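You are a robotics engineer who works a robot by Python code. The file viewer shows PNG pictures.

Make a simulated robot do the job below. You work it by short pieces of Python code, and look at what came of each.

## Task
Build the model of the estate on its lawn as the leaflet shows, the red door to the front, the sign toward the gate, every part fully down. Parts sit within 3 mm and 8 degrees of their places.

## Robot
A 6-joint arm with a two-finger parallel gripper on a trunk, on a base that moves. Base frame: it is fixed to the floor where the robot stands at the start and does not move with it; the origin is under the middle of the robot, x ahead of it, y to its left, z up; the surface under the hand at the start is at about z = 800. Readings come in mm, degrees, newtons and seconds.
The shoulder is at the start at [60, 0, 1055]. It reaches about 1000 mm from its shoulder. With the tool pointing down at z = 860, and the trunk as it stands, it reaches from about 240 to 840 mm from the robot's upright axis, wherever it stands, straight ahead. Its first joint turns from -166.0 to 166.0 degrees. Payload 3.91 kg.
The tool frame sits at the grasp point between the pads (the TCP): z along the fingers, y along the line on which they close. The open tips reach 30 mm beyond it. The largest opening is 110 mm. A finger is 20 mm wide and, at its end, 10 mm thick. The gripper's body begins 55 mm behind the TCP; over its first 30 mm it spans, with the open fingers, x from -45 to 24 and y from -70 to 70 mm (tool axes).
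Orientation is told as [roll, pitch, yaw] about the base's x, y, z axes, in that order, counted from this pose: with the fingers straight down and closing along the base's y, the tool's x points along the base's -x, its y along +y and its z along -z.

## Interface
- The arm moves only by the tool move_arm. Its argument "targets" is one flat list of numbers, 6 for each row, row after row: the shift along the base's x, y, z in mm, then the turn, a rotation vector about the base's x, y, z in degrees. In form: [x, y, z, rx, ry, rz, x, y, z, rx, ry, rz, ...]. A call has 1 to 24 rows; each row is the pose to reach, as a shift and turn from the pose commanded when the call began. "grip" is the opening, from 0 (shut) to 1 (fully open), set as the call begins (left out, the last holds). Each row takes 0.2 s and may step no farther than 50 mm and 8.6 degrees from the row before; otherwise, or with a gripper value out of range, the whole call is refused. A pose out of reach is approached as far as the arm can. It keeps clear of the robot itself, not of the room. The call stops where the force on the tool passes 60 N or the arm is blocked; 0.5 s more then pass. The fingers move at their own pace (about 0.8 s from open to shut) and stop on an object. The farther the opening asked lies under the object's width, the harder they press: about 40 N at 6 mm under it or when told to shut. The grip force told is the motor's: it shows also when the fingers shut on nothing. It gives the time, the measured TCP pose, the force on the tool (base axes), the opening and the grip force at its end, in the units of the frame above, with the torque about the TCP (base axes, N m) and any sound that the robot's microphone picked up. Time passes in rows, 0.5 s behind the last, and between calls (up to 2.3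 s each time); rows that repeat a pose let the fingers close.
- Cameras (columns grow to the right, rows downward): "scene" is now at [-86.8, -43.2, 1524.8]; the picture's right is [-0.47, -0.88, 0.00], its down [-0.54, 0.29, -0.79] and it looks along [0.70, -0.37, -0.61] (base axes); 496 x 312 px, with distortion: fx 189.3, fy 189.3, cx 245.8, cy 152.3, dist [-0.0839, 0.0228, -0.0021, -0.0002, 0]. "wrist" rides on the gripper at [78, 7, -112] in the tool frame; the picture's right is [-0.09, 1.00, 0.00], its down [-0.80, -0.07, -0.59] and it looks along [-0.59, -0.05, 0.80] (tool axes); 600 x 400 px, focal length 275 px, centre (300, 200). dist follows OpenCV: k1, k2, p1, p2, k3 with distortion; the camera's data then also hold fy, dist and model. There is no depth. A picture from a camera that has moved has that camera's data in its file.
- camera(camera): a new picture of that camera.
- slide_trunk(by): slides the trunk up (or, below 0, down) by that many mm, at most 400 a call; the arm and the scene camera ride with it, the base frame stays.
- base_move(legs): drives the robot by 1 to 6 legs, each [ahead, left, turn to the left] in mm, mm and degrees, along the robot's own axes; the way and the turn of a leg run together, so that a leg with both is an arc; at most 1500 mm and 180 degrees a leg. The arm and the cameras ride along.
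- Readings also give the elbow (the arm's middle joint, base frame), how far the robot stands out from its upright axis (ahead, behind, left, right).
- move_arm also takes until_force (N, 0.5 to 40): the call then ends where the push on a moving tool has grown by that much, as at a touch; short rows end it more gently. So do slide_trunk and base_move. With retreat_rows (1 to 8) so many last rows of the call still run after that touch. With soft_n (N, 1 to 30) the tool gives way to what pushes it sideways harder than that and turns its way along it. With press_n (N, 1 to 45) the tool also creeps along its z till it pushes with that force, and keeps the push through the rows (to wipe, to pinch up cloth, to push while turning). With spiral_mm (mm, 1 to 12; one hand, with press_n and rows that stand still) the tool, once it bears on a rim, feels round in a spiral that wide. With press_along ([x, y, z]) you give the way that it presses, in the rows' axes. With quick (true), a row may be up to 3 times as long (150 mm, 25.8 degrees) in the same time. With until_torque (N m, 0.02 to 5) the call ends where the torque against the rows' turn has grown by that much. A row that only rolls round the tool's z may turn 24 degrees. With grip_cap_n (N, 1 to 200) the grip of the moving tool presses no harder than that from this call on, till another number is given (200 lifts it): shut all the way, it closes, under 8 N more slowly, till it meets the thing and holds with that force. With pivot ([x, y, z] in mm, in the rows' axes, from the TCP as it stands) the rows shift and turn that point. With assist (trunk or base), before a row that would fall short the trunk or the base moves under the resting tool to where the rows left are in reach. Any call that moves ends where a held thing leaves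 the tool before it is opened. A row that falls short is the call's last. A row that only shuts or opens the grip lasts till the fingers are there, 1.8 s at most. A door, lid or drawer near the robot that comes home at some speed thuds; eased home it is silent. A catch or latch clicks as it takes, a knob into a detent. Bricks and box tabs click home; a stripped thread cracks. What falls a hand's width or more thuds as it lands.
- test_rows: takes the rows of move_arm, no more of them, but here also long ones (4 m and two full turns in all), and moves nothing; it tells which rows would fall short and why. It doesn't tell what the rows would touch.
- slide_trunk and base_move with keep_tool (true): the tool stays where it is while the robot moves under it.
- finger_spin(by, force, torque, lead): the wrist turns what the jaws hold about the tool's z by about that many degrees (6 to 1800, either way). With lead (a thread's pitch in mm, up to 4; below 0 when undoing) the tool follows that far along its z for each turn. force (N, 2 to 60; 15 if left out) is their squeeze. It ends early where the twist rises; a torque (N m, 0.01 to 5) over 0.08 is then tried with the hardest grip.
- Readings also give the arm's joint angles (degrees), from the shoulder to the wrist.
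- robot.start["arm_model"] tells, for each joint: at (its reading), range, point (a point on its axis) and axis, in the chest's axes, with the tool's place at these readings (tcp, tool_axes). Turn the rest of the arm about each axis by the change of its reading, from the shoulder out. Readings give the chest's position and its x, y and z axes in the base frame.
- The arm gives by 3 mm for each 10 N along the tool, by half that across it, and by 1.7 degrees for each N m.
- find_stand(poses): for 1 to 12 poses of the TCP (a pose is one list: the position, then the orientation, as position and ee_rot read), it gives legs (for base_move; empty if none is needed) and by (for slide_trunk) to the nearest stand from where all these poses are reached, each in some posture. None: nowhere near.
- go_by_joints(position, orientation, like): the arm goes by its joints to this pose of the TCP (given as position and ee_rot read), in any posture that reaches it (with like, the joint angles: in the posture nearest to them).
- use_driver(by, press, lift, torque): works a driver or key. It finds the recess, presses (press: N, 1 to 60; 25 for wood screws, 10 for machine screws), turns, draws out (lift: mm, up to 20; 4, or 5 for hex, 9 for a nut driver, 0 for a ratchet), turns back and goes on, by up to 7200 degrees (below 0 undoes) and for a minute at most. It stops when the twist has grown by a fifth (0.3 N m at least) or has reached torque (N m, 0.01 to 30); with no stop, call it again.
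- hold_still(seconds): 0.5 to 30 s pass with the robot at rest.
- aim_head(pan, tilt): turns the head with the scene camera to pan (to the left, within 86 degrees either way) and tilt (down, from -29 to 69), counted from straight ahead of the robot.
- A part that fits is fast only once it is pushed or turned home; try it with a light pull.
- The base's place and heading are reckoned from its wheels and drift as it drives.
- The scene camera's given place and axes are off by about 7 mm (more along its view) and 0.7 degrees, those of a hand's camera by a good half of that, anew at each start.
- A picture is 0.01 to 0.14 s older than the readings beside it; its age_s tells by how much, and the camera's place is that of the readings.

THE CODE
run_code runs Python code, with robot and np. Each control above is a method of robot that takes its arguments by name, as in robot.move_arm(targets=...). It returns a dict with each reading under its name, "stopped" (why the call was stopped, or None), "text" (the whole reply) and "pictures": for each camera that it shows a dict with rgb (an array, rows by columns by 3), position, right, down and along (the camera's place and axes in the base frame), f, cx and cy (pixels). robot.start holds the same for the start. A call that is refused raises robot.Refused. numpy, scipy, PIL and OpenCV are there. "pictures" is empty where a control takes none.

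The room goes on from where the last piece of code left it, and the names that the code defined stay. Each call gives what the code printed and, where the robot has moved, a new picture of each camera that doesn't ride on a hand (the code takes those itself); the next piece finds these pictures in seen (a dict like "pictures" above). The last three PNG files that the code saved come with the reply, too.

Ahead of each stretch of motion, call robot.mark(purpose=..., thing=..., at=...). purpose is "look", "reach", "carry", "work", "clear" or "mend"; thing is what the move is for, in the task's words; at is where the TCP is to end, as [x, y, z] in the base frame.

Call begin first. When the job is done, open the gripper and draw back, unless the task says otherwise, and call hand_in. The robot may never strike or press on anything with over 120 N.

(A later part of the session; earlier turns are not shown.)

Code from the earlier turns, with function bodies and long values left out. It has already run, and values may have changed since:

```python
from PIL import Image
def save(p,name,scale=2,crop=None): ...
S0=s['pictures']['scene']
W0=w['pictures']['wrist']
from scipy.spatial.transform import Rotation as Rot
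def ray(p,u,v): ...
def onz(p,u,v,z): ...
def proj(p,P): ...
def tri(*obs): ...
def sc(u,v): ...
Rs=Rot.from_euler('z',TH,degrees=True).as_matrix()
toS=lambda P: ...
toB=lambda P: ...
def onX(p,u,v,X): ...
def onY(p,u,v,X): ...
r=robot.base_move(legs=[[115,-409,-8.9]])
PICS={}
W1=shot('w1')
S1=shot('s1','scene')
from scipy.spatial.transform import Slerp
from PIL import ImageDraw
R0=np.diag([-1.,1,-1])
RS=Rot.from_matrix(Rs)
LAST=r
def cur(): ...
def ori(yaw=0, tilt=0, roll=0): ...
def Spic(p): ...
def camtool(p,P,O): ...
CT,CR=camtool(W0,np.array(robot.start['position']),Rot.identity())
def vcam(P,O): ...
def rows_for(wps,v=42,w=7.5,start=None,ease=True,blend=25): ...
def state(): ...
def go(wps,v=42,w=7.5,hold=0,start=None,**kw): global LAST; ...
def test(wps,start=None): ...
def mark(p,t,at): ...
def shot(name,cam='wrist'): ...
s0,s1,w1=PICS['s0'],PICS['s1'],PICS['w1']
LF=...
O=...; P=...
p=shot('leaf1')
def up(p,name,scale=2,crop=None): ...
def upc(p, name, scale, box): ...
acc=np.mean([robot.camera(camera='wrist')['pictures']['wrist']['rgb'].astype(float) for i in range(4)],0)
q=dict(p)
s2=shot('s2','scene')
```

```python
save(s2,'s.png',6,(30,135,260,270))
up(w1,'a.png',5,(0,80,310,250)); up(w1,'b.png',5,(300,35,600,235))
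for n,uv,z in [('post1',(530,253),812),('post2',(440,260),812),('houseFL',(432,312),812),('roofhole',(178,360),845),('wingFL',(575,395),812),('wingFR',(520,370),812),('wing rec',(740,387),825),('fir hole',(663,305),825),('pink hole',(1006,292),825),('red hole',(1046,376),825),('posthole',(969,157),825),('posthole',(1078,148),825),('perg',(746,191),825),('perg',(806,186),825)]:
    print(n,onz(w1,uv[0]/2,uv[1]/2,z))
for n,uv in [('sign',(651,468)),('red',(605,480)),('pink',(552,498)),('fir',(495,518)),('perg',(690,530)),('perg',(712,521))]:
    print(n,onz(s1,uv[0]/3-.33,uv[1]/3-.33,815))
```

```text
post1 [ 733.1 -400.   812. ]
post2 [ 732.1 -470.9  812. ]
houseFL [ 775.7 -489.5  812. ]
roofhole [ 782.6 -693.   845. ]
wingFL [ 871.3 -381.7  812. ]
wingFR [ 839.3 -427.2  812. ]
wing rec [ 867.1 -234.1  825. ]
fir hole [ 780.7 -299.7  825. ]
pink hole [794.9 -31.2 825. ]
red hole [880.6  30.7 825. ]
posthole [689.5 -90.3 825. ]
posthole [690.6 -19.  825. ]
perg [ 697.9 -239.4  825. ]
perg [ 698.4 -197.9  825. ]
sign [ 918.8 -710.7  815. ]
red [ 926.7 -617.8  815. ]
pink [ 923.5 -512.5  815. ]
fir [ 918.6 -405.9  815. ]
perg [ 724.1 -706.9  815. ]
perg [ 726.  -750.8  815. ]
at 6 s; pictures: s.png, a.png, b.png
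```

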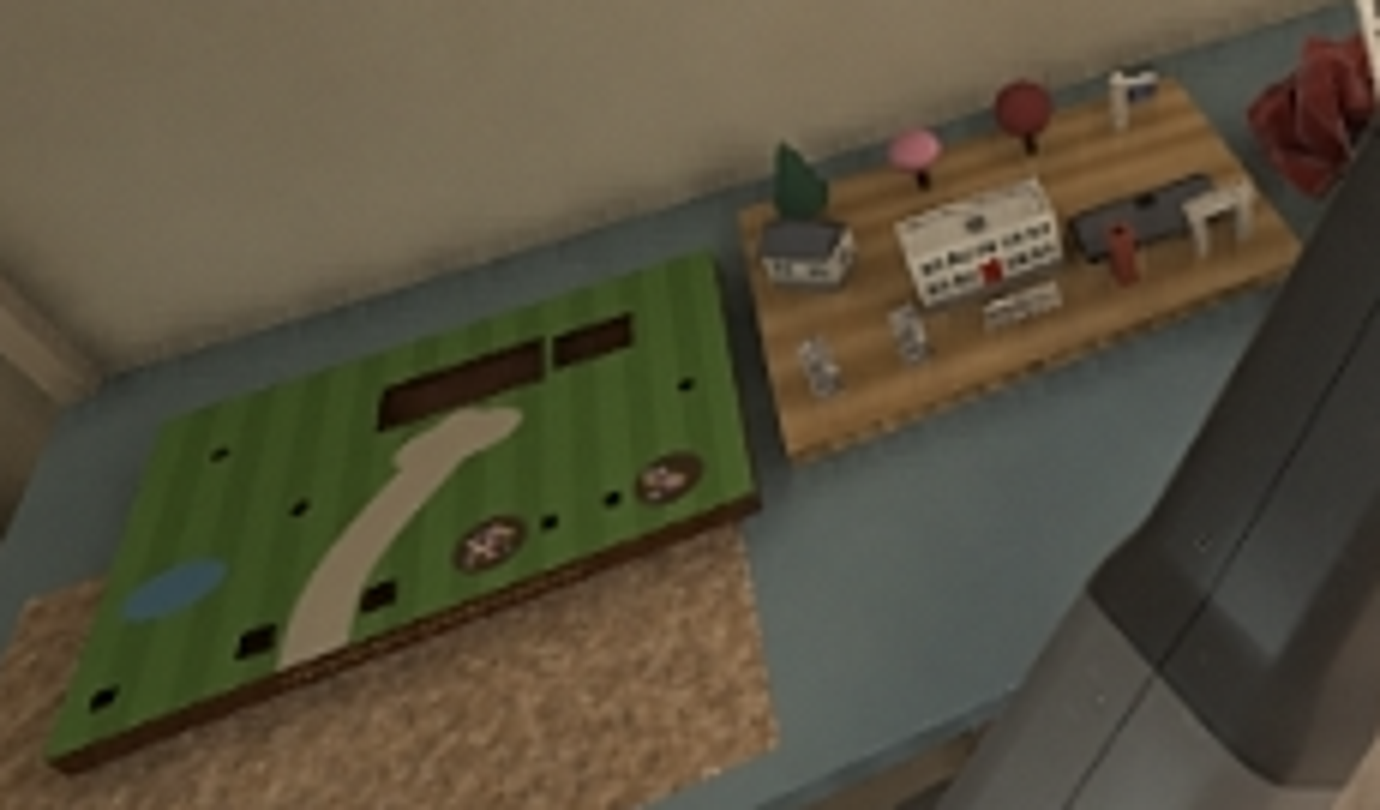

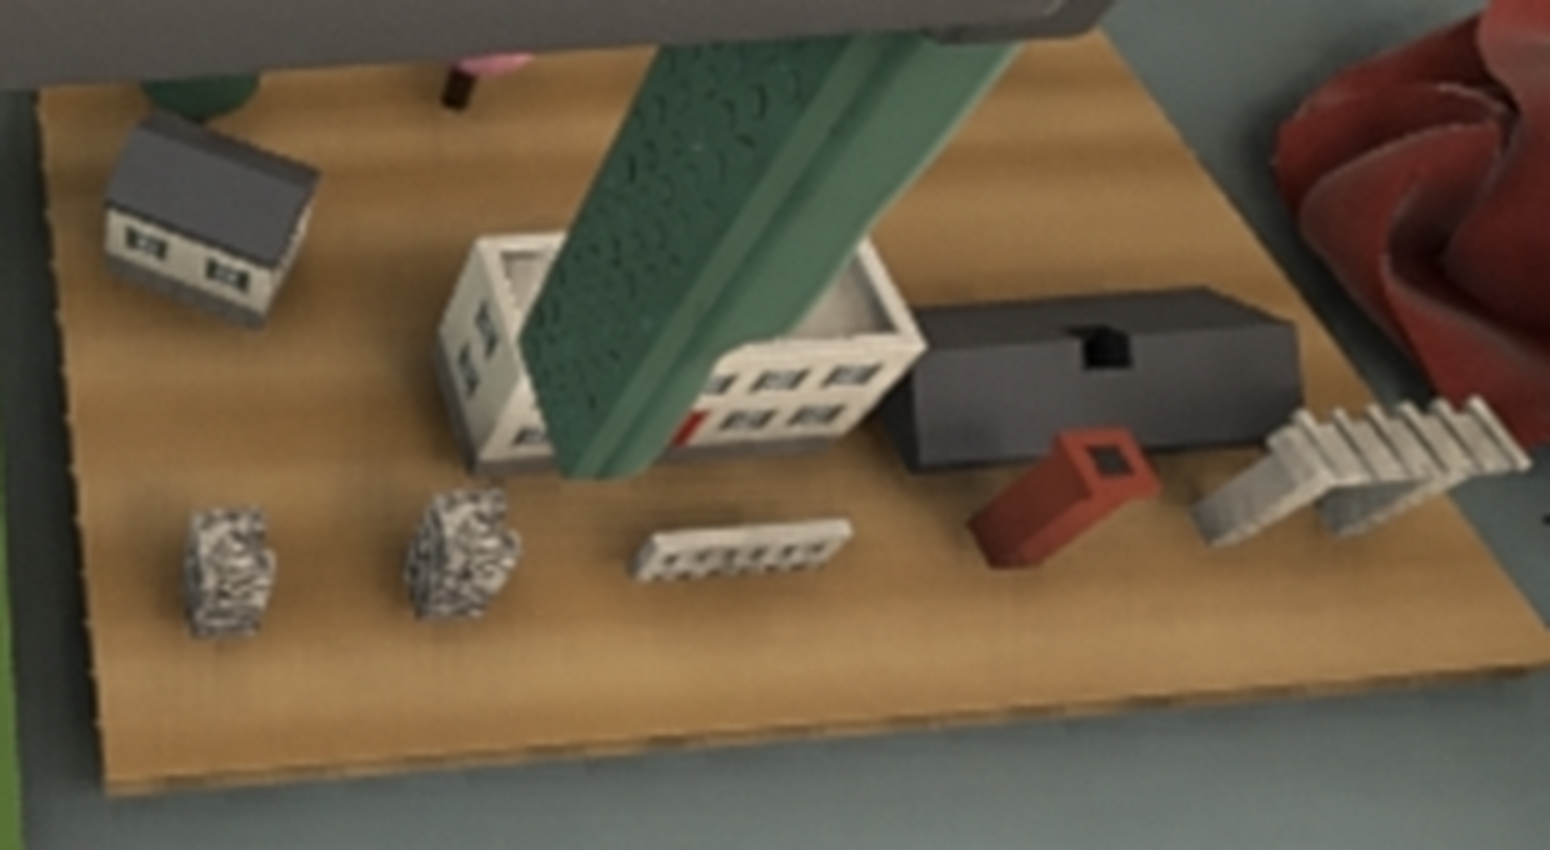

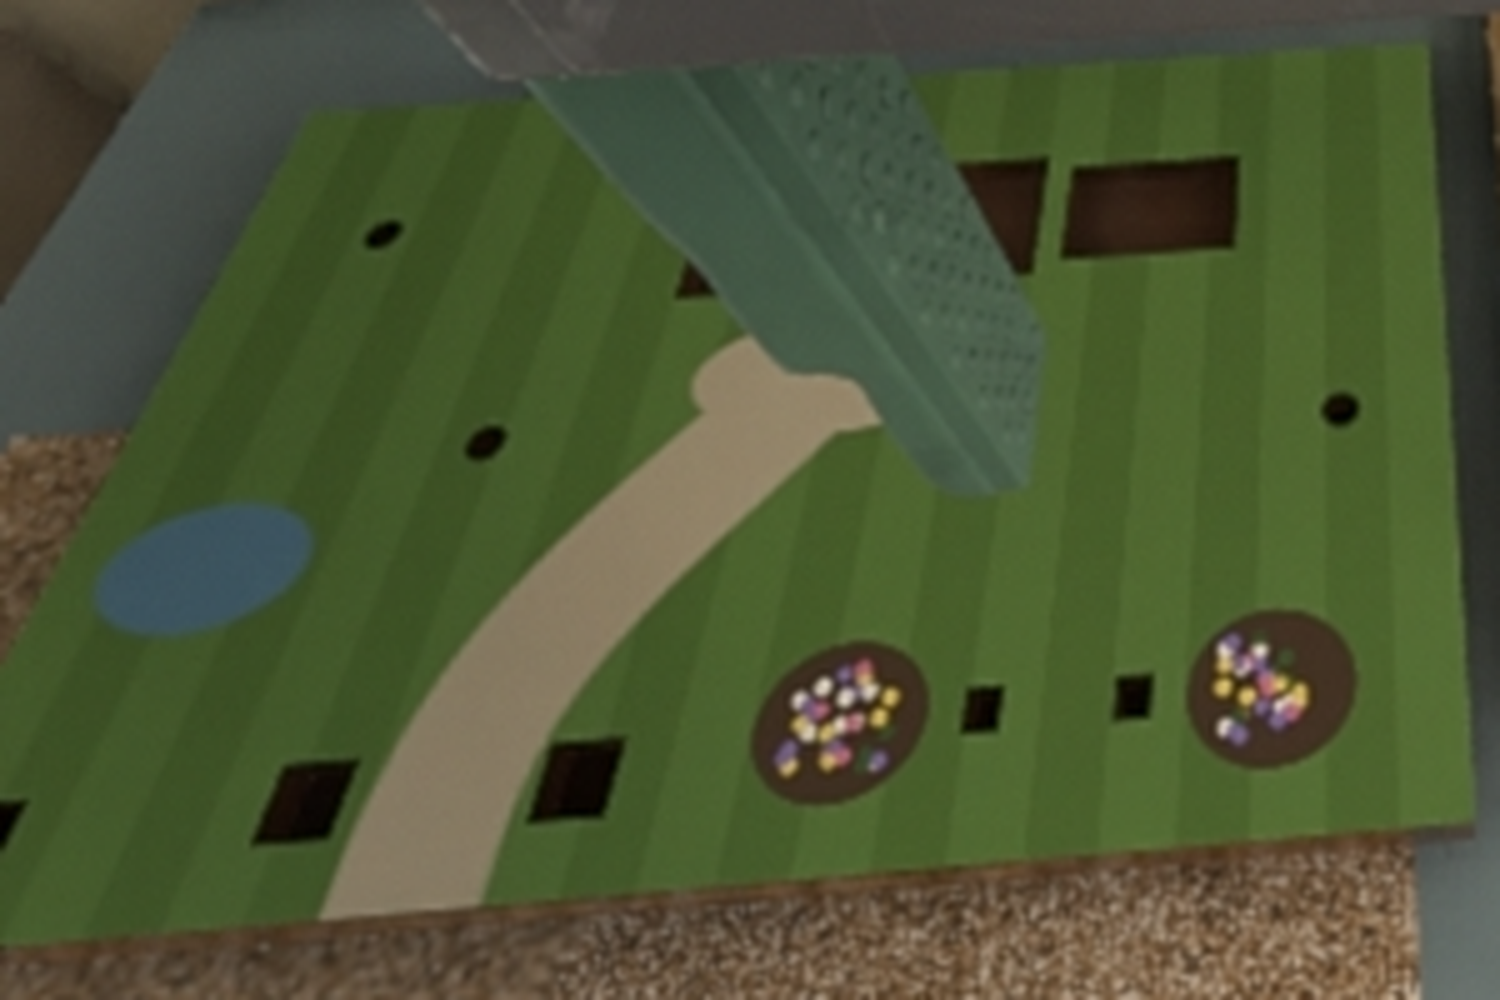

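```python
mark('reach','the house',(800,-542,865))
go([((530,-800,1065),ori(-8,20)),((715,-665,1015),ori(-25,7))],v=45)
A=shot('A'); up(A,'a.png',3,(0,0,600,260))
go([((798,-545,975),ori(-90,0))],w=8.2)
B=shot('B'); up(B,'b.png',3,(0,0,600,260))
```

```text
P [ 713.8 -663.4 1015. ] rpy [  0.   -6.8 -25. ] F [-1.   0.  -0.5] T [0.0, 0.0, 0.02] gap 110.2 gf 0.2 stop None t 10.0
   > joints allow a turn about the tool's z of: [160.0, -170.0]
P [ 798.8 -545.1  972.8] rpy [  0.   -0.1 -90. ] F [ 0.   1.  -0.4] T [0.04, 0.03, -0.02] gap 110.2 gf 0.1 stop None t 12.5
   > joints allow a turn about the tool's z of: [90.0, -250.0]
at 13 s; pictures: scene, a.png, b.png
```

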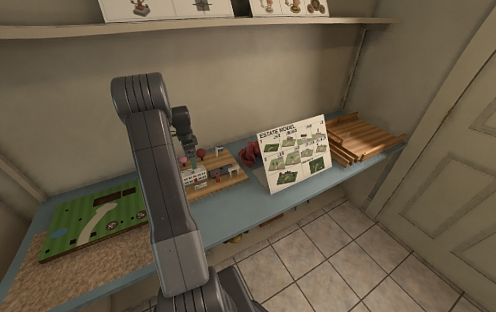

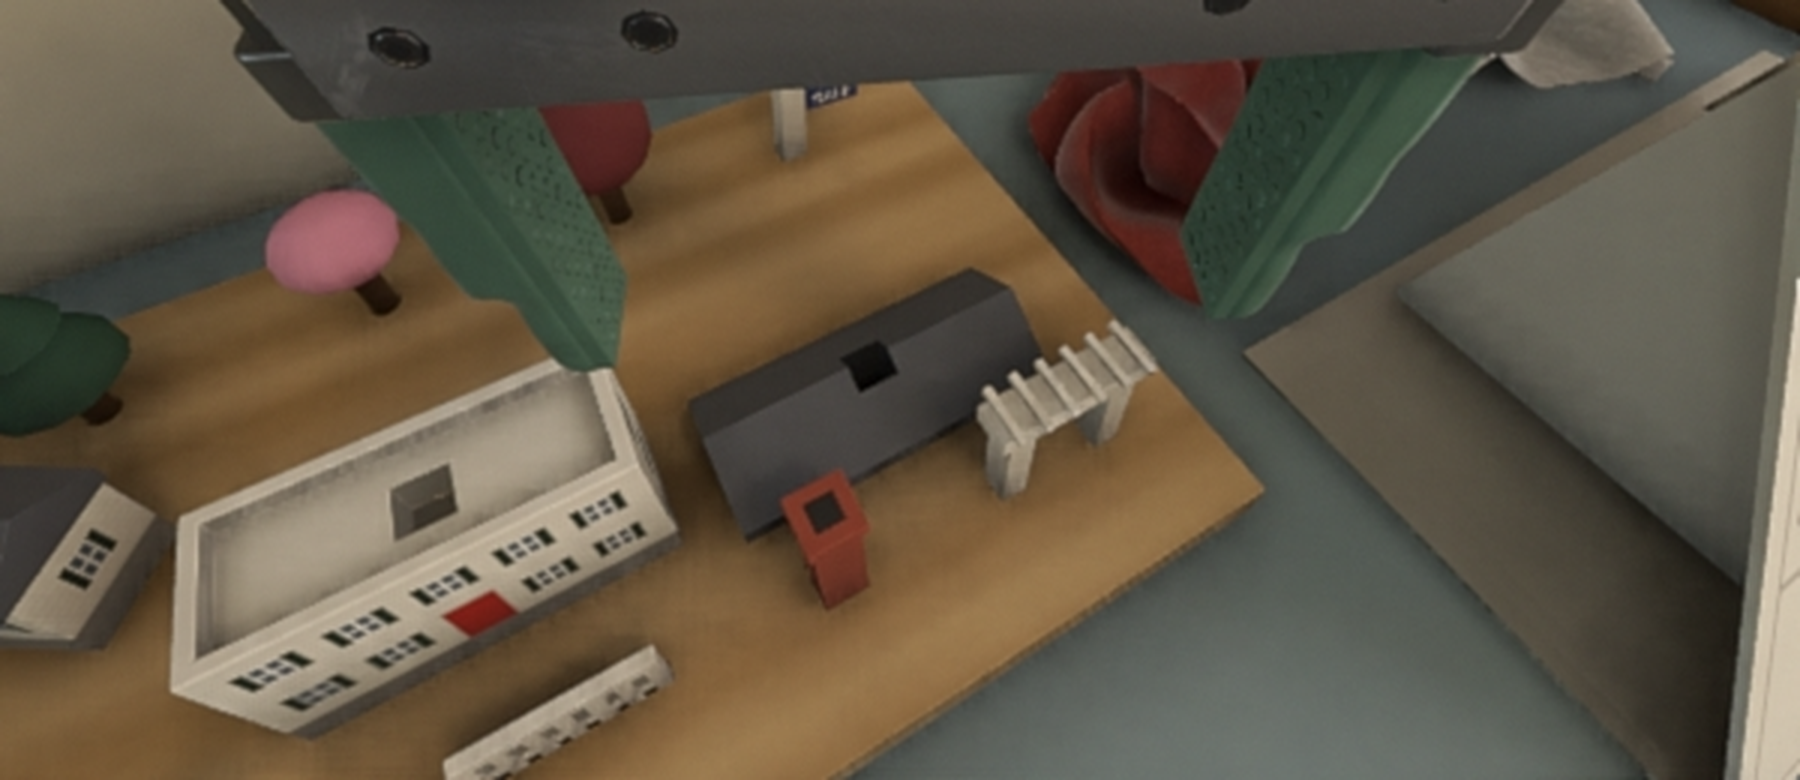

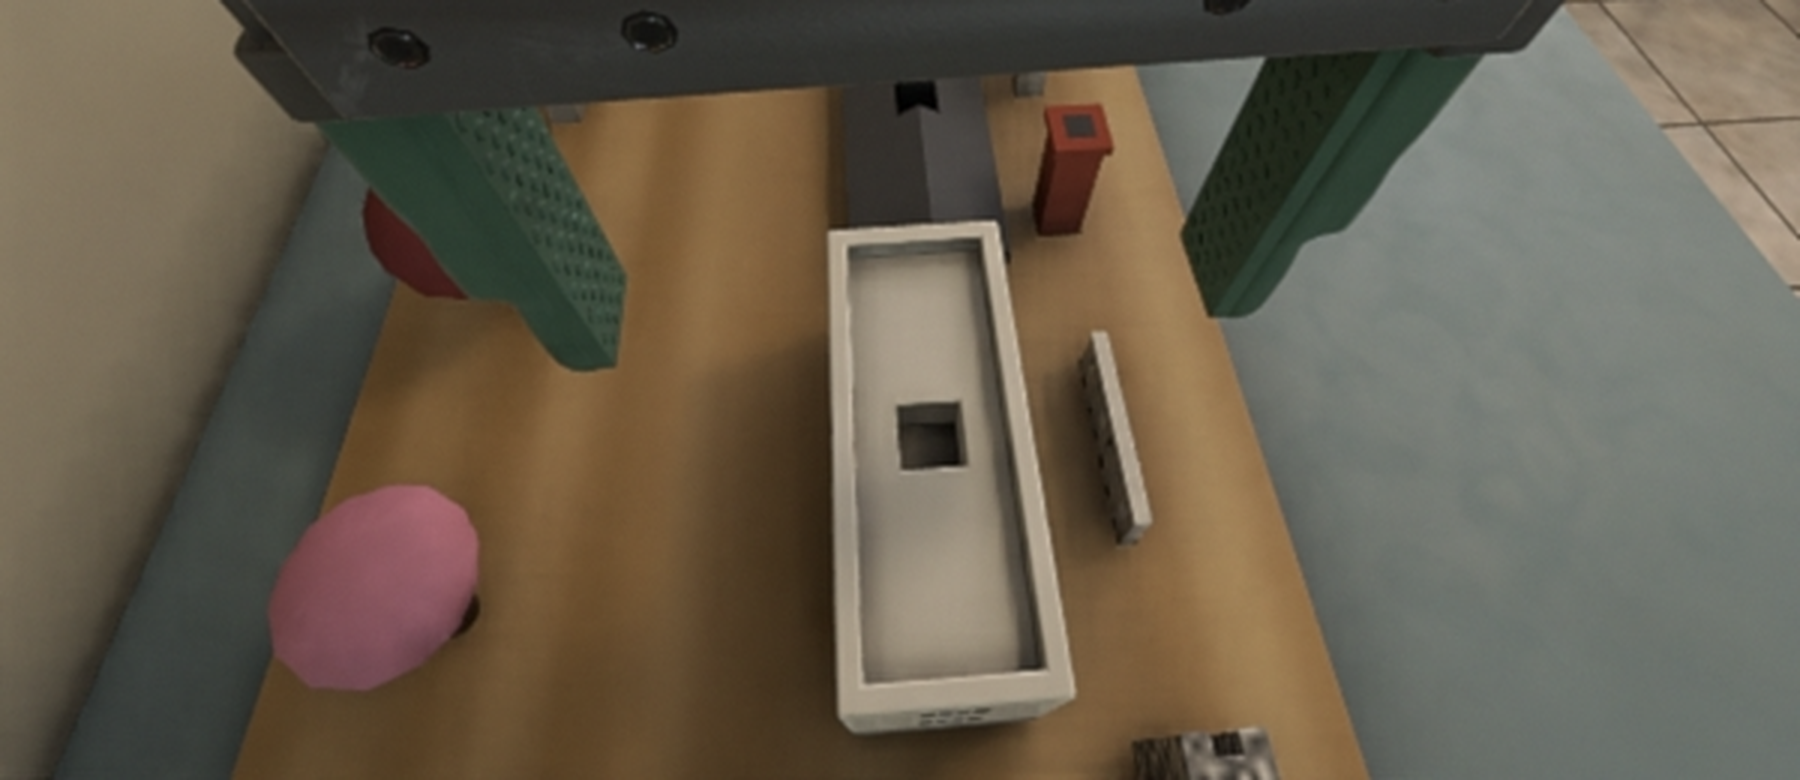

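```python
np.set_printoptions(precision=2,suppress=True,linewidth=170)
for k in ['w1','leaf1','A','B']:
    p=PICS[k]; t,Rm=camtool(p,*p['tcp']); print(k,t,(Rot.from_matrix(Rm)*Rot.from_matrix(CR).inv()).as_rotvec(degrees=True))
for i in range(3):
    q=robot.camera(camera='wrist')['pictures']['wrist']; print(q['position'],q['along']*100)
print(LAST['text'])
cmd=PICS['w1']['tcp'][0].copy()
for a,b,t in [('w1','leaf1',(445,-1050,1065)),('leaf1','A',(715,-665,1015)),('A','B',(798,-545,975))]:
    cmd=cmd+np.array(t)-PICS[a]['tcp'][0]; p=PICS[b]
    M=np.c_[p['right'],p['down'],p['along']]@CR.T
    print(b,cmd,'read-cmd',p['tcp'][0]-cmd,'cam-cmd',p['position']-M@CT-cmd)
```

```text
w1 [  77.75    7.02 -109.55] [-0.05 -0.11 -0.14]
leaf1 [  77.64    6.26 -109.11] [-0.25  0.01  0.04]
A [  77.97    6.44 -110.21] [-0.19 -0.02 -0.06]
B [  78.16    7.16 -111.34] [-0.13 -0.01 -0.13]
[ 724.1 -585.8 1084. ] [-14.13 -57.84 -80.34]
[ 724.1 -585.8 1084. ] [-14.13 -57.84 -80.34]
[ 724.1 -585.8 1084. ] [-14.13 -57.84 -80.34]
clock: 12.5
position: [704.9, -662.1, 972.8]
ee_rot: [0.0, -0.1, -98.9]
ft_force: [0.2, 1.0, -0.4]
torque: [0.04, 0.03, -0.02]
finger_gap: 110.2
gripper_force: 0.1
joint angles: [7.2, 49.4, 0.0, 64.9, -0.1, 65.6, 82.3]
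elbow: [426.5, -509.4, 1373.7]
joints allow a turn about the tool's z of: [90.0, -250.0]
trunk travel left (down, up): [-470.0, 70.0]
robot x, y, heading: [83.2, -419.9, -9.2]
stands out: [721.0, 280.0, 280.0, 280.0]
chest position: [87.3, -419.3, 1054.6]
chest axes: [[0.9869, -0.1611, -0.0017], [0.1611, 0.9869, 0.0004], [0.0016, -0.0006, 1.0]]
head pan, tilt: [-28.0, 37.8]
leaf1 [  445. -1050.  1065.] read-cmd [-1.95  1.52  1.9 ] cam-cmd [-0.37  1.39  1.24]
A [ 716.95 -666.52 1013.1 ] read-cmd [-3.12  3.07  1.9 ] cam-cmd [-2.47  2.77  1.7 ]
B [ 801.12 -548.07  973.1 ] read-cmd [-2.27  3.   -0.3 ] cam-cmd [-1.58  2.52  0.55]
at 13 s; pictures: none, as the robot has not moved
```

```python
from scipy.ndimage import map_coordinates, gaussian_filter
from scipy.optimize import least_squares
cts=[camtool(PICS[k],*PICS[k]['tcp']) for k in ['w1','leaf1','A','B']]+[(CT,CR)]
CT=np.mean([c[0] for c in cts],0); CR=Rot.from_matrix([c[1] for c in cts]).mean().as_matrix()
def shot(name,cam='wrist',n=3):
    qs=[robot.camera(camera=cam)['pictures'][cam] for i in range(n)]
    p=Spic(qs[-1]); p['rgb']=np.mean([q['rgb'].astype(float) for q in qs],0).round().astype(np.uint8)
    p['tcp']=cur(); p['gap']=LAST['finger_gap']; p['name']=name; PICS[name]=p; return p
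for k in PICS: PICS[k]['name']=k
def zoom(p,name,box,scale=None,polys=(),pts=(),gain=1.0,gamma=1.0):
    x0,y0,x1,y1=[int(round(b)) for b in box]
    scale=scale or int(min(1500/(x1-x0),1000/(y1-y0)))
    a=np.clip(255*(p['rgb']/255.*gain)**gamma,0,255).astype(np.uint8)
    im=Image.fromarray(a).crop((x0,y0,x1,y1)).rotate(180).resize(((x1-x0)*scale,(y1-y0)*scale),Image.BICUBIC)
    d=ImageDraw.Draw(im); T=lambda q:((x1-q[0])*scale-.5,(y1-q[1])*scale-.5)
    for pl in polys: d.line([T(q) for q in pl],fill=(0,255,255),width=1)
    for q in pts:
        X,Y=T(q); d.line([X-5,Y,X+5,Y],fill=(255,0,255)); d.line([X,Y-5,X,Y+5],fill=(255,0,255))
    if name: im.save(name); print(name,p.get('name'),'Z(%d,%d,%d)'%(x1,y1,scale))
    return im
def Z(x1,y1,s): return lambda *pts: np.array([(x1-X/s,y1-Y/s) for X,Y in pts])
Z3=Z(600,260,3)
def edgepts(p,a,b,rng=2.0,m=1.5,t0=0,t1=1,pol=0):
    a=np.array(a,float);b=np.array(b,float);L=np.linalg.norm(b-a);t=(b-a)/L;n=np.array([-t[1],t[0]])
    ss=np.arange(max(m,t0*L),min(L-m,t1*L)+1e-6,0.5); os_=np.arange(-rng-1,rng+1.01,0.125)
    G=a+ss[:,None,None]*t+os_[None,:,None]*n
    if 'flt' not in p: p['flt']=[gaussian_filter(p['rgb'][:,:,c].astype(float),0.5) for c in range(3)]
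    V=np.stack([map_coordinates(f,[G[...,1]-.5,G[...,0]-.5],order=1,mode='nearest') for f in p['flt']],-1)
    V=gaussian_filter(V,(1.5,3,0),mode='nearest'); D=np.gradient(V,axis=1)*8
    g=np.linalg.norm(D,axis=2) if pol==0 else np.maximum(pol*D.sum(2),0)
    g[:,np.abs(os_)>rng]=0; i=g.argmax(1); o=os_[i]; ok=(np.abs(o)<rng-.1)&(g.max(1)>4)
    return (a+ss[:,None]*t+o[:,None]*n)[ok]
def fitline(E):
    w=np.ones(len(E))
    for it in range(6):
        c=(E*w[:,None]).sum(0)/w.sum(); n=np.linalg.svd((E-c)*np.sqrt(w)[:,None],full_matrices=False)[2][1]
        r=(E-c)@n; w=1/(1+(r/.25)**2)
    return np.r_[n,-n@c]
def quad(p,Q,rng=2.0,spans=None,pol=0):
    Q=np.array(Q,float)
    for it in range(2):
        Ls=[fitline(edgepts(p,Q[i],Q[(i+1)%len(Q)],rng if it==0 else min(rng,1.2),1.5,*(spans[i] if spans else (0,1)),pol=pol)) for i in range(len(Q))]
        X=np.array([np.cross(Ls[i-1],Ls[i]) for i in range(len(Q))]); Q=X[:,:2]/X[:,2:]
    return Q
cl=lambda Q: list(Q)+[Q[0]]
# order FL, FR, BR, BL
hA=quad(A,Z3((171,690),(638,467),(582,347),(177,518)),spans=[(0,1),(0,.7),(.1,1),(0,1)])
hB=quad(B,Z3((1075,695),(997,221),(829,231),(838,714)))
cA=quad(A,Z3((395,543),(458,510),(450,463),(390,489))); cB=quad(B,Z3((966,466),(961,401),(896,404),(900,470)))
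kA=quad(A,Z3((818,536),(846,517),(830,491),(802,505))); kB=quad(B,Z3((1097,137),(1090,114),(1062,116),(1067,138)))
zoom(A,'a.png',(205,5,555,180),5,polys=[cl(hA),cl(cA),cl(kA)]); zoom(B,'b.png',(165,0,345,240),5,polys=[cl(hB),cl(cB),cl(kB)])
for a,b in zip(np.r_[hA,cA,kA],np.r_[hB,cB,kB]): print(*tri((A,*a),(B,*b)))
```

```text
a.png A Z(555,180,5)
b.png B Z(345,240,5)
[ 768.76 -480.81  878.72] [1.81 1.81]
[ 766.55 -601.85  879.27] [1.57 1.57]
[ 816.73 -603.23  877.69] [1.11 1.11]
[ 818.94 -481.37  877.39] [1.2 1.2]
[ 783.79 -532.81  871.12] [1.04 1.04]
[ 783.57 -550.13  871.12] [1.27 1.27]
[ 800.96 -550.56  870.68] [1.2 1.2]
[ 801.2  -533.21  870.65] [1.3 1.3]
[ 725.03 -639.38  867.95] [1.32 1.32]
[ 725.05 -649.35  868.47] [0.98 0.98]
[ 734.99 -649.76  868.44] [0.78 0.78]
[ 735.15 -639.69  868.34] [1.06 1.06]
at 13 s; pictures: a.png, b.png
```

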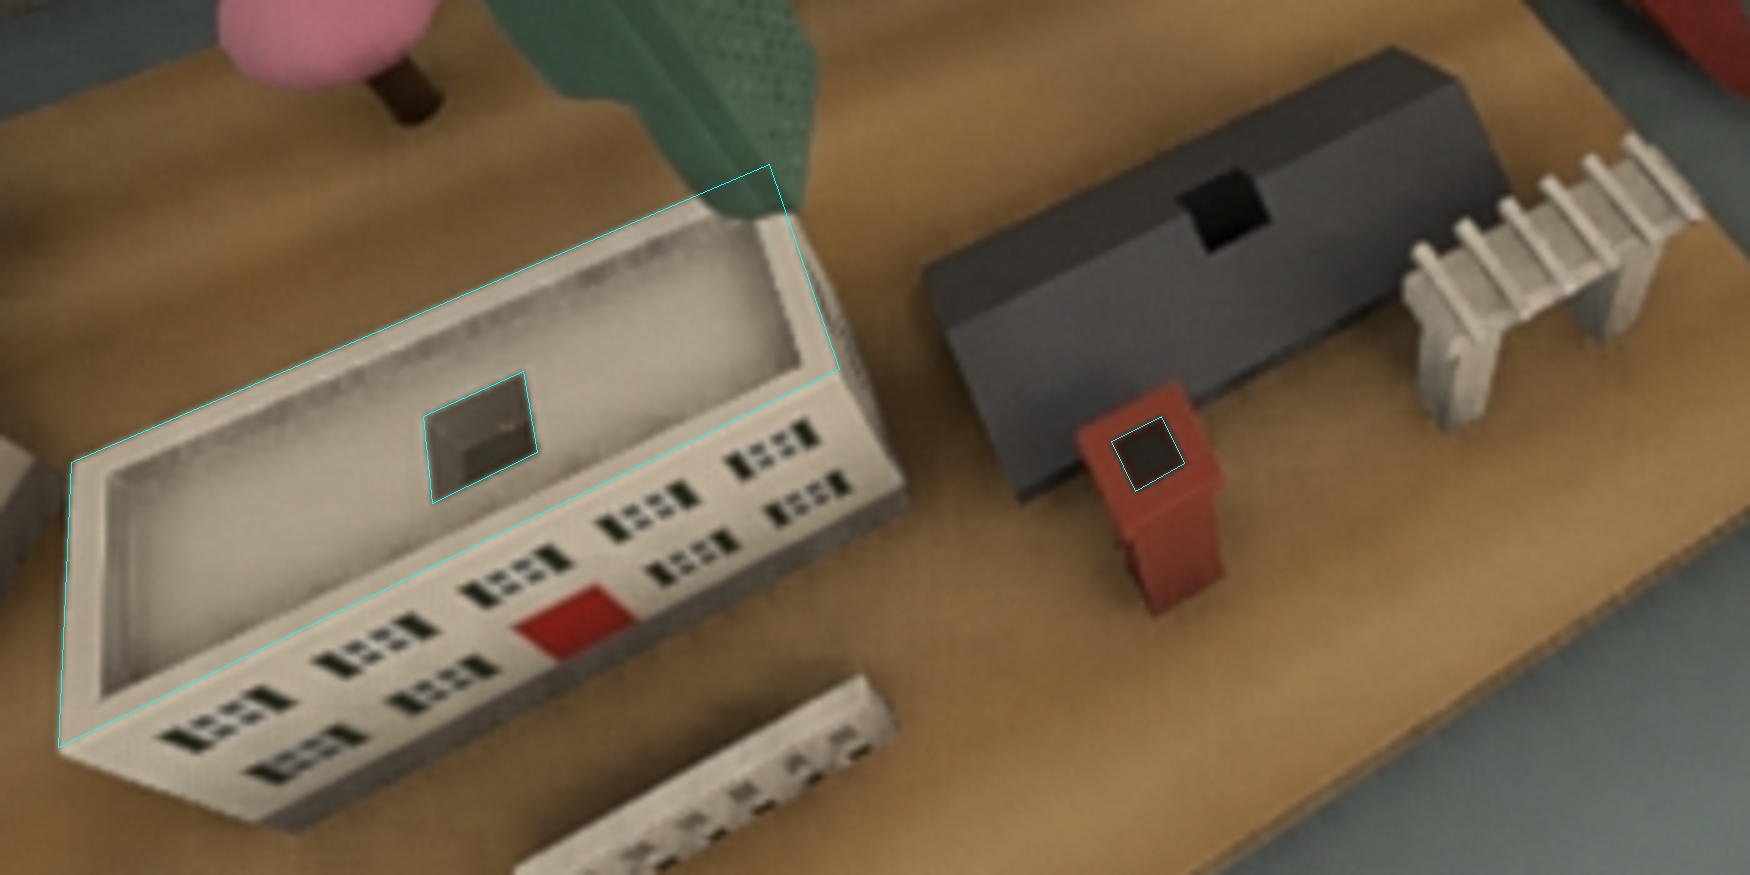

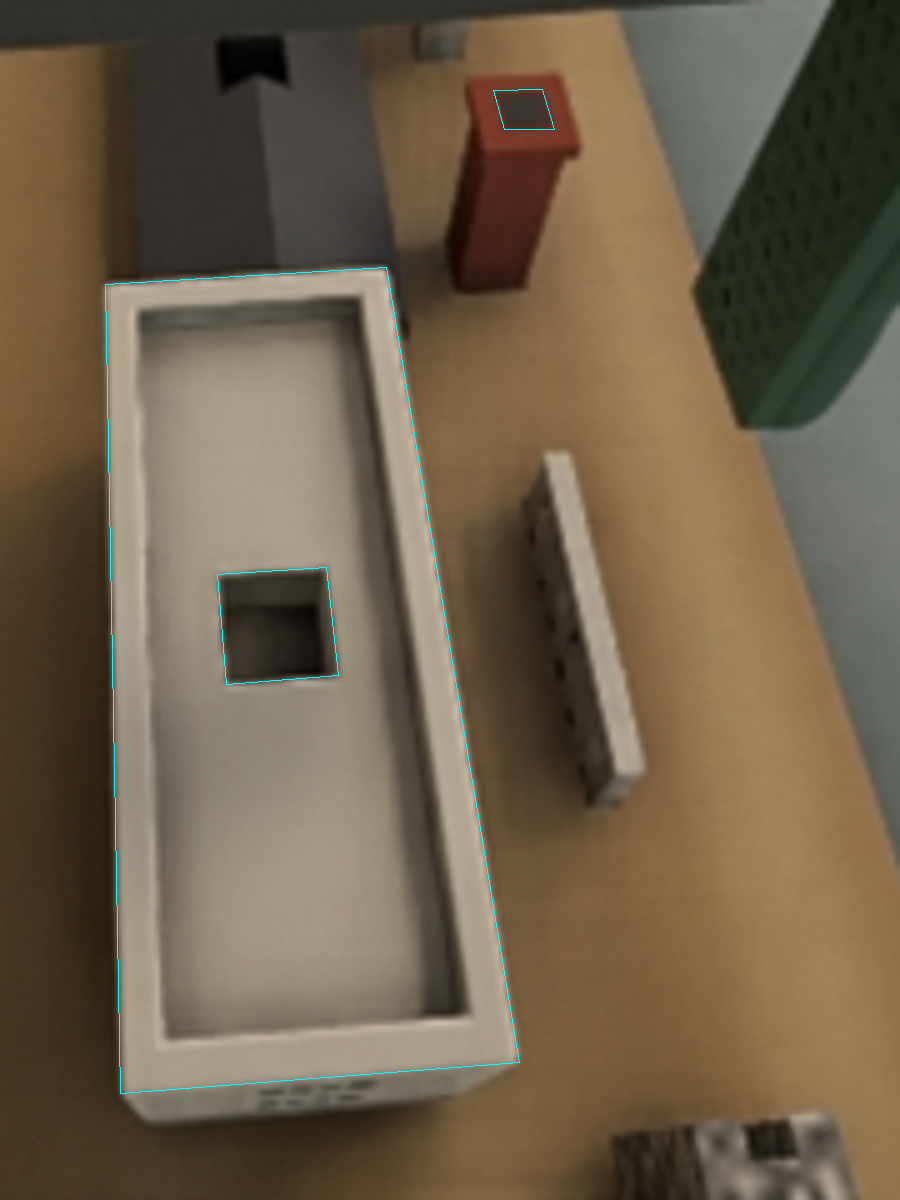

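```python
Za=Z(310,250,5); Zb=Z(600,235,5)
h1=quad(w1,Za((533,362),(926,343),(862,226),(479,238)),spans=[(.65,1),(0,.8),(.82,1),(0,.7)])
k1=quad(w1,Za((1108,476),(1137,474),(1116,443),(1086,445)),rng=1.5)
OBS=[]  # (pic name, object, corner index, uv, sigma)
def addq(p,obj,Q,sig=.25,idx=(0,1,2,3)):
    global OBS
    OBS=[o for o in OBS if not(o[0]==p['name'] and o[1]==obj)]
    for i in idx: OBS.append((p['name'],obj,i,np.array(Q[i]),sig))
addq(A,'house0',hA);addq(B,'house0',hB);addq(w1,'house0',h1,.35,(0,1,3));addq(A,'hole0',cA);addq(B,'hole0',cB);addq(A,'pot0',kA);addq(B,'pot0',kB);addq(w1,'pot0',k1)
lw=quad(w1,Zb((-150,955),(1474,821),(1428,42),(310,114)),spans=[(.12,1),(0,1),(0,.42),(0,.65)]); addq(w1,'lawn',lw,.4)
for n,Q in dict(wingrec=[(1061,259),(1235,247),(1240,156),(1073,167)],postL=[(252,845),(333,840),(360,760),(283,765)],postR=[(527,824),(606,819),(626,738),(548,743)],pergL=[(960,735),(1000,731),(1003,686),(965,688)],pergR=[(1113,721),(1151,718),(1153,674),(1117,677)]).items():
    addq(w1,n,quad(w1,Zb(*Q),rng=1.5))
OBJ=dict(house0=[793,-542,878,-1,50,121],hole0=[793,-542,871,-1,17,17],pot0=[730,-644,868,0,10,10],lawn=[795,-125,825,0,280,420],wingrec=[867,-234,825,0,44,60],postL=[690,-19,825,0,20,20],postR=[690,-90,825,0,20,20],pergL=[698,-198,825,0,12,10],pergR=[698,-239,825,0,12,10])
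ONLAWN={'wingrec','postL','postR','pergL','pergR','houserec','signhole'}
SG=np.array([[-1,1],[-1,-1],[1,-1],[1,1]])/2
def rect(q):
    c,s=np.cos(np.radians(q[3])),np.sin(np.radians(q[3])); xy=(SG*q[4:6])@np.array([[c,s],[-s,c]])+q[:2]
    return np.c_[xy,np.full(4,q[2])]
CAL=np.zeros(6); DP={}
def cp(p,cal=None,dp=None):
    cal=CAL if cal is None else cal
    if dp is None: dp=DP.get(p.get('name'),np.zeros(6))
    M=np.c_[p['right'],p['down'],p['along']]; T=M@CR.T
    M2=Rot.from_rotvec(dp[3:],degrees=True).as_matrix()@T@Rot.from_rotvec(cal[3:],degrees=True).as_matrix()@CR
    q=dict(p); q.update(position=p['position']+T@cal[:3]+dp[:3],right=M2[:,0],down=M2[:,1],along=M2[:,2]); return q
TOOLCAM=dict(position=CT,right=CR[:,0],down=CR[:,1],along=CR[:,2],f=275.1,cx=300.,cy=200.)
EXTRA=[]
def BA(show=True):
    global CAL
    pn=sorted({o[0] for o in OBS}); on=sorted({o[1] for o in OBS})
    def un(x): return x[:6],{k:x[6+6*i:12+6*i] for i,k in enumerate(pn)},{k:x[6+6*len(pn)+6*i:][:6] for i,k in enumerate(on)}
    def f(x):
        cal,dp,ob=un(x); C={k:cp(PICS[k],cal,dp[k]) for k in pn}; Rc={k:rect(ob[k]) for k in on}
        r=[(proj(C[a],Rc[b][i])[0]-uv)/s for a,b,i,uv,s in OBS]
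        r+=[cal/[3,3,3,.35,.35,.35]]+[dp[k]/[.4,.4,.4,.08,.08,.08] for k in pn]
        r+=[(ob[k][2:4]-ob['lawn'][2:4])/[.1,.05] for k in on if k in ONLAWN]+[(ob[k]-OBJ[k])/100 for k in on]
        r+=[np.atleast_1d(e(cal,dp,ob)) for e in EXTRA]
        return np.concatenate(r)
    x0=np.r_[CAL,np.concatenate([DP.get(k,np.zeros(6)) for k in pn]),np.concatenate([OBJ[k] for k in on])]
    s=least_squares(f,x0,loss='soft_l1',f_scale=2); cal,dp,ob=un(s.x); sd=un(np.sqrt(np.diag(np.linalg.inv(s.jac.T@s.jac))))
    CAL=cal; DP.update(dp); OBJ.update(ob)
    print('cal',cal,'sd',sd[0],'rms',np.sqrt(np.mean(s.fun[:2*len(OBS)]**2)))
    if show:
        for k in pn: print(k,dp[k])
        for k in on: print(k,ob[k],sd[2][k][:4])
BA()
tips=Z3((617,365),(627,272),(1210,318),(1181,235))
for c in (TOOLCAM,cp(TOOLCAM)): print(np.array([onz(c,*t,30) for t in tips]))
zoom(B,'a.png',(380,125,440,185),14,pts=tips);zoom(B,'b.png',(160,140,220,200),14,pts=tips)
zoom(w1,'c.png',(60,35,600,240),3,polys=[cl(h1),cl(k1),cl(lw)])
```

```text
cal [-0.56  1.73  0.45 -0.45 -0.12  0.11] sd [0.88 0.88 2.95 0.13 0.14 0.16] rms 1.2750073758244078
A [ 0.02 -0.07  0.21 -0.03 -0.03 -0.  ]
B [ 0.03  0.01  0.04 -0.03  0.   -0.06]
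w1 [-0.05  0.06 -0.25  0.04  0.06  0.06]
hole0 [ 794.97 -540.54  873.87   -1.19   17.13   17.15] [0.67 0.68 3.2  0.4 ]
house0 [ 795.32 -540.72  881.16   -1.1    49.17  120.03] [0.67 0.67 3.2  0.19]
lawn [ 799.98 -121.05  827.08   -1.08  277.66  416.96] [17.55 16.42 31.03  0.17]
pergL [ 699.22 -192.63  827.08   -1.08   12.67   10.31] [ 9.64 10.8  31.03  0.17]
pergR [ 698.51 -234.34  827.08   -1.08   11.93    9.96] [ 9.57  7.53 31.03  0.17]
postL [692.7  -13.92 827.08  -1.08  20.4   20.06] [ 9.21 24.84 31.03  0.17]
postR [691.37 -85.3  827.08  -1.08  20.22  20.11] [ 9.07 19.23 31.03  0.17]
pot0 [ 733.03 -642.66  869.79   -1.4     9.98   10.  ] [0.66 0.6  3.23 0.7 ]
wingrec [ 867.26 -230.31  827.08   -1.08   40.01   60.11] [22.81  7.86 31.03  0.17]
[[ 11.92  52.57  30.  ]
 [ -7.54  52.88  30.  ]
 [ 12.06 -57.33  30.  ]
 [ -6.49 -57.23  30.  ]]
[[ 10.97  55.29  30.  ]
 [ -8.52  55.57  30.  ]
 [ 11.72 -54.27  30.  ]
 [ -6.75 -54.21  30.  ]]
a.png B Z(440,185,14)
b.png B Z(220,200,14)
c.png w1 Z(600,240,3)
at 13 s; pictures: a.png, b.png, c.png
```

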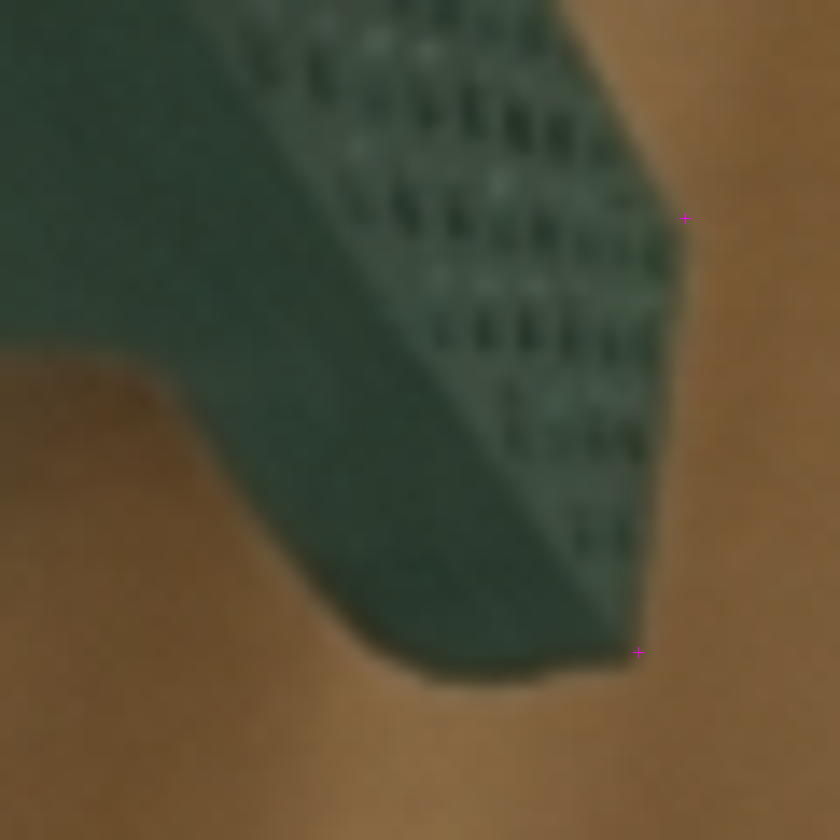

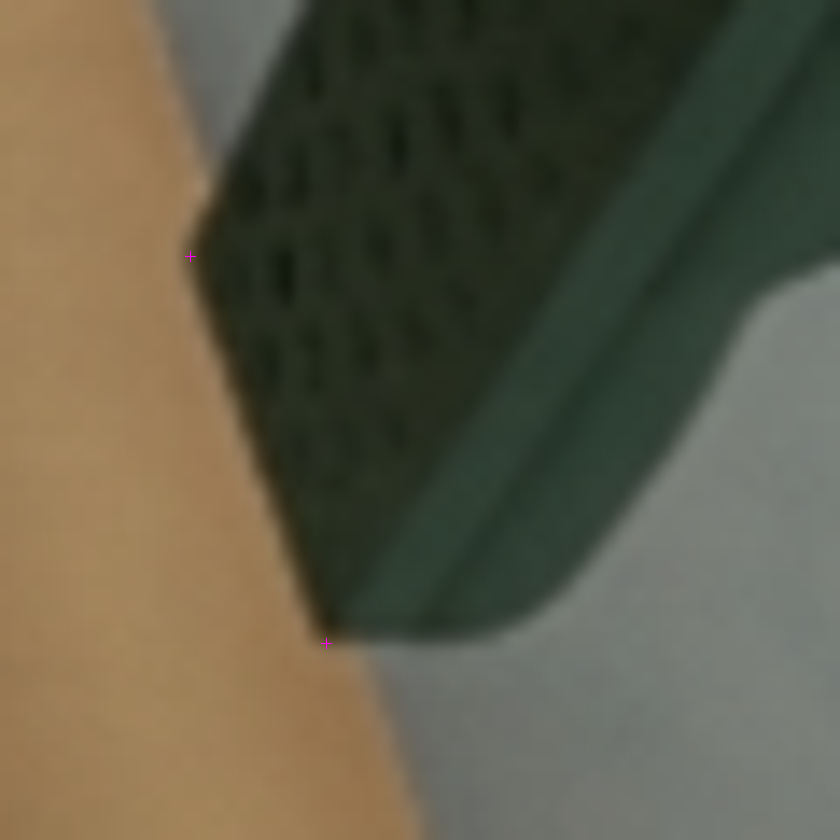

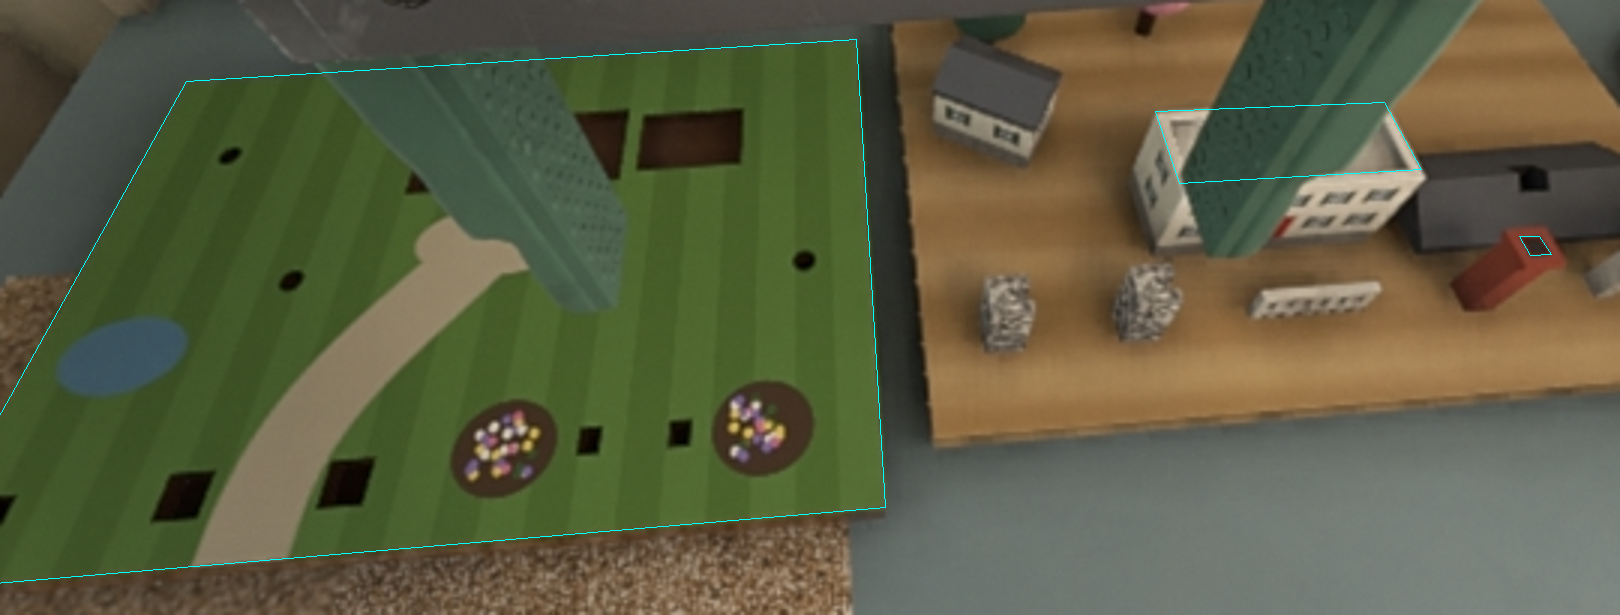

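```python
tips=np.r_[Z(440,185,14)((635,663),(688,226)),Z(220,200,14)((320,642),(184,252))]
def etips(cal,dp,ob):
    c=cp(TOOLCAM,cal,np.zeros(6)); T=np.array([onz(c,*t,30) for t in tips]); w=T[:2,1].mean()-T[2:,1].mean()
    return [T[:,1].mean()/.2,T[:,0].mean()/.7,(w-110.2)/.6]
EXTRA=[etips,lambda cal,dp,ob:(ob['lawn'][4:6]-[280,420])/2]
BA()
h=OBJ['house0']
go([((h[0],h[1],876),ori(-90+h[3]))],v=35,grip=0.64)
C=shot('C'); zoom(C,'a.png',(100,0,500,260),4,polys=[cl(proj(cp(C),rect(OBJ[k]))) for k in('house0','hole0')])
```

```text
cal [-1.31  1.19 -0.94 -0.45 -0.08  0.15] sd [0.69 0.45 0.72 0.12 0.14 0.15] rms 1.2903833251546113
A [-0.07  0.07  0.16 -0.01 -0.01  0.02]
B [ 0.21 -0.06  0.1  -0.05 -0.02 -0.05]
w1 [-0.13 -0.01 -0.27  0.03  0.07  0.03]
hole0 [ 794.69 -541.17  875.67   -1.22   17.09   17.12] [0.49 0.54 1.04 0.4 ]
house0 [ 795.05 -541.35  882.94   -1.13   49.06  119.82] [0.49 0.54 1.03 0.18]
lawn [ 802.24 -120.4   825.22   -1.15  279.76  420.15] [1.66 1.16 2.09 0.15]
pergL [ 700.67 -192.37  825.22   -1.15   12.76   10.39] [1.26 0.82 2.1  0.16]
pergR [ 699.91 -234.41  825.22   -1.15   12.03   10.03] [1.18 0.71 2.1  0.16]
postL [694.3  -12.27 825.22  -1.15  20.56  20.22] [1.6  1.47 2.1  0.16]
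postR [692.87 -84.2  825.22  -1.15  20.38  20.26] [1.45 1.19 2.1  0.16]
pot0 [ 732.82 -643.07  871.57   -1.44    9.96    9.98] [0.51 0.53 1.11 0.69]
wingrec [ 869.89 -230.58  825.22   -1.15   40.28   60.56] [1.75 0.84 2.1  0.16]
P [ 795.16 -542.21  876.4 ] rpy [ -0.1  -0.1 -90.9] F [-0.66 -0.31  0.2 ] T [0.04, 0.0, -0.01] gap 70.1 gf 0.0 stop None t 13.8
   > joints allow a turn about the tool's z of: [80.0, -250.0]
a.png C Z(500,260,4)
at 14 s; pictures: scene, a.png
```

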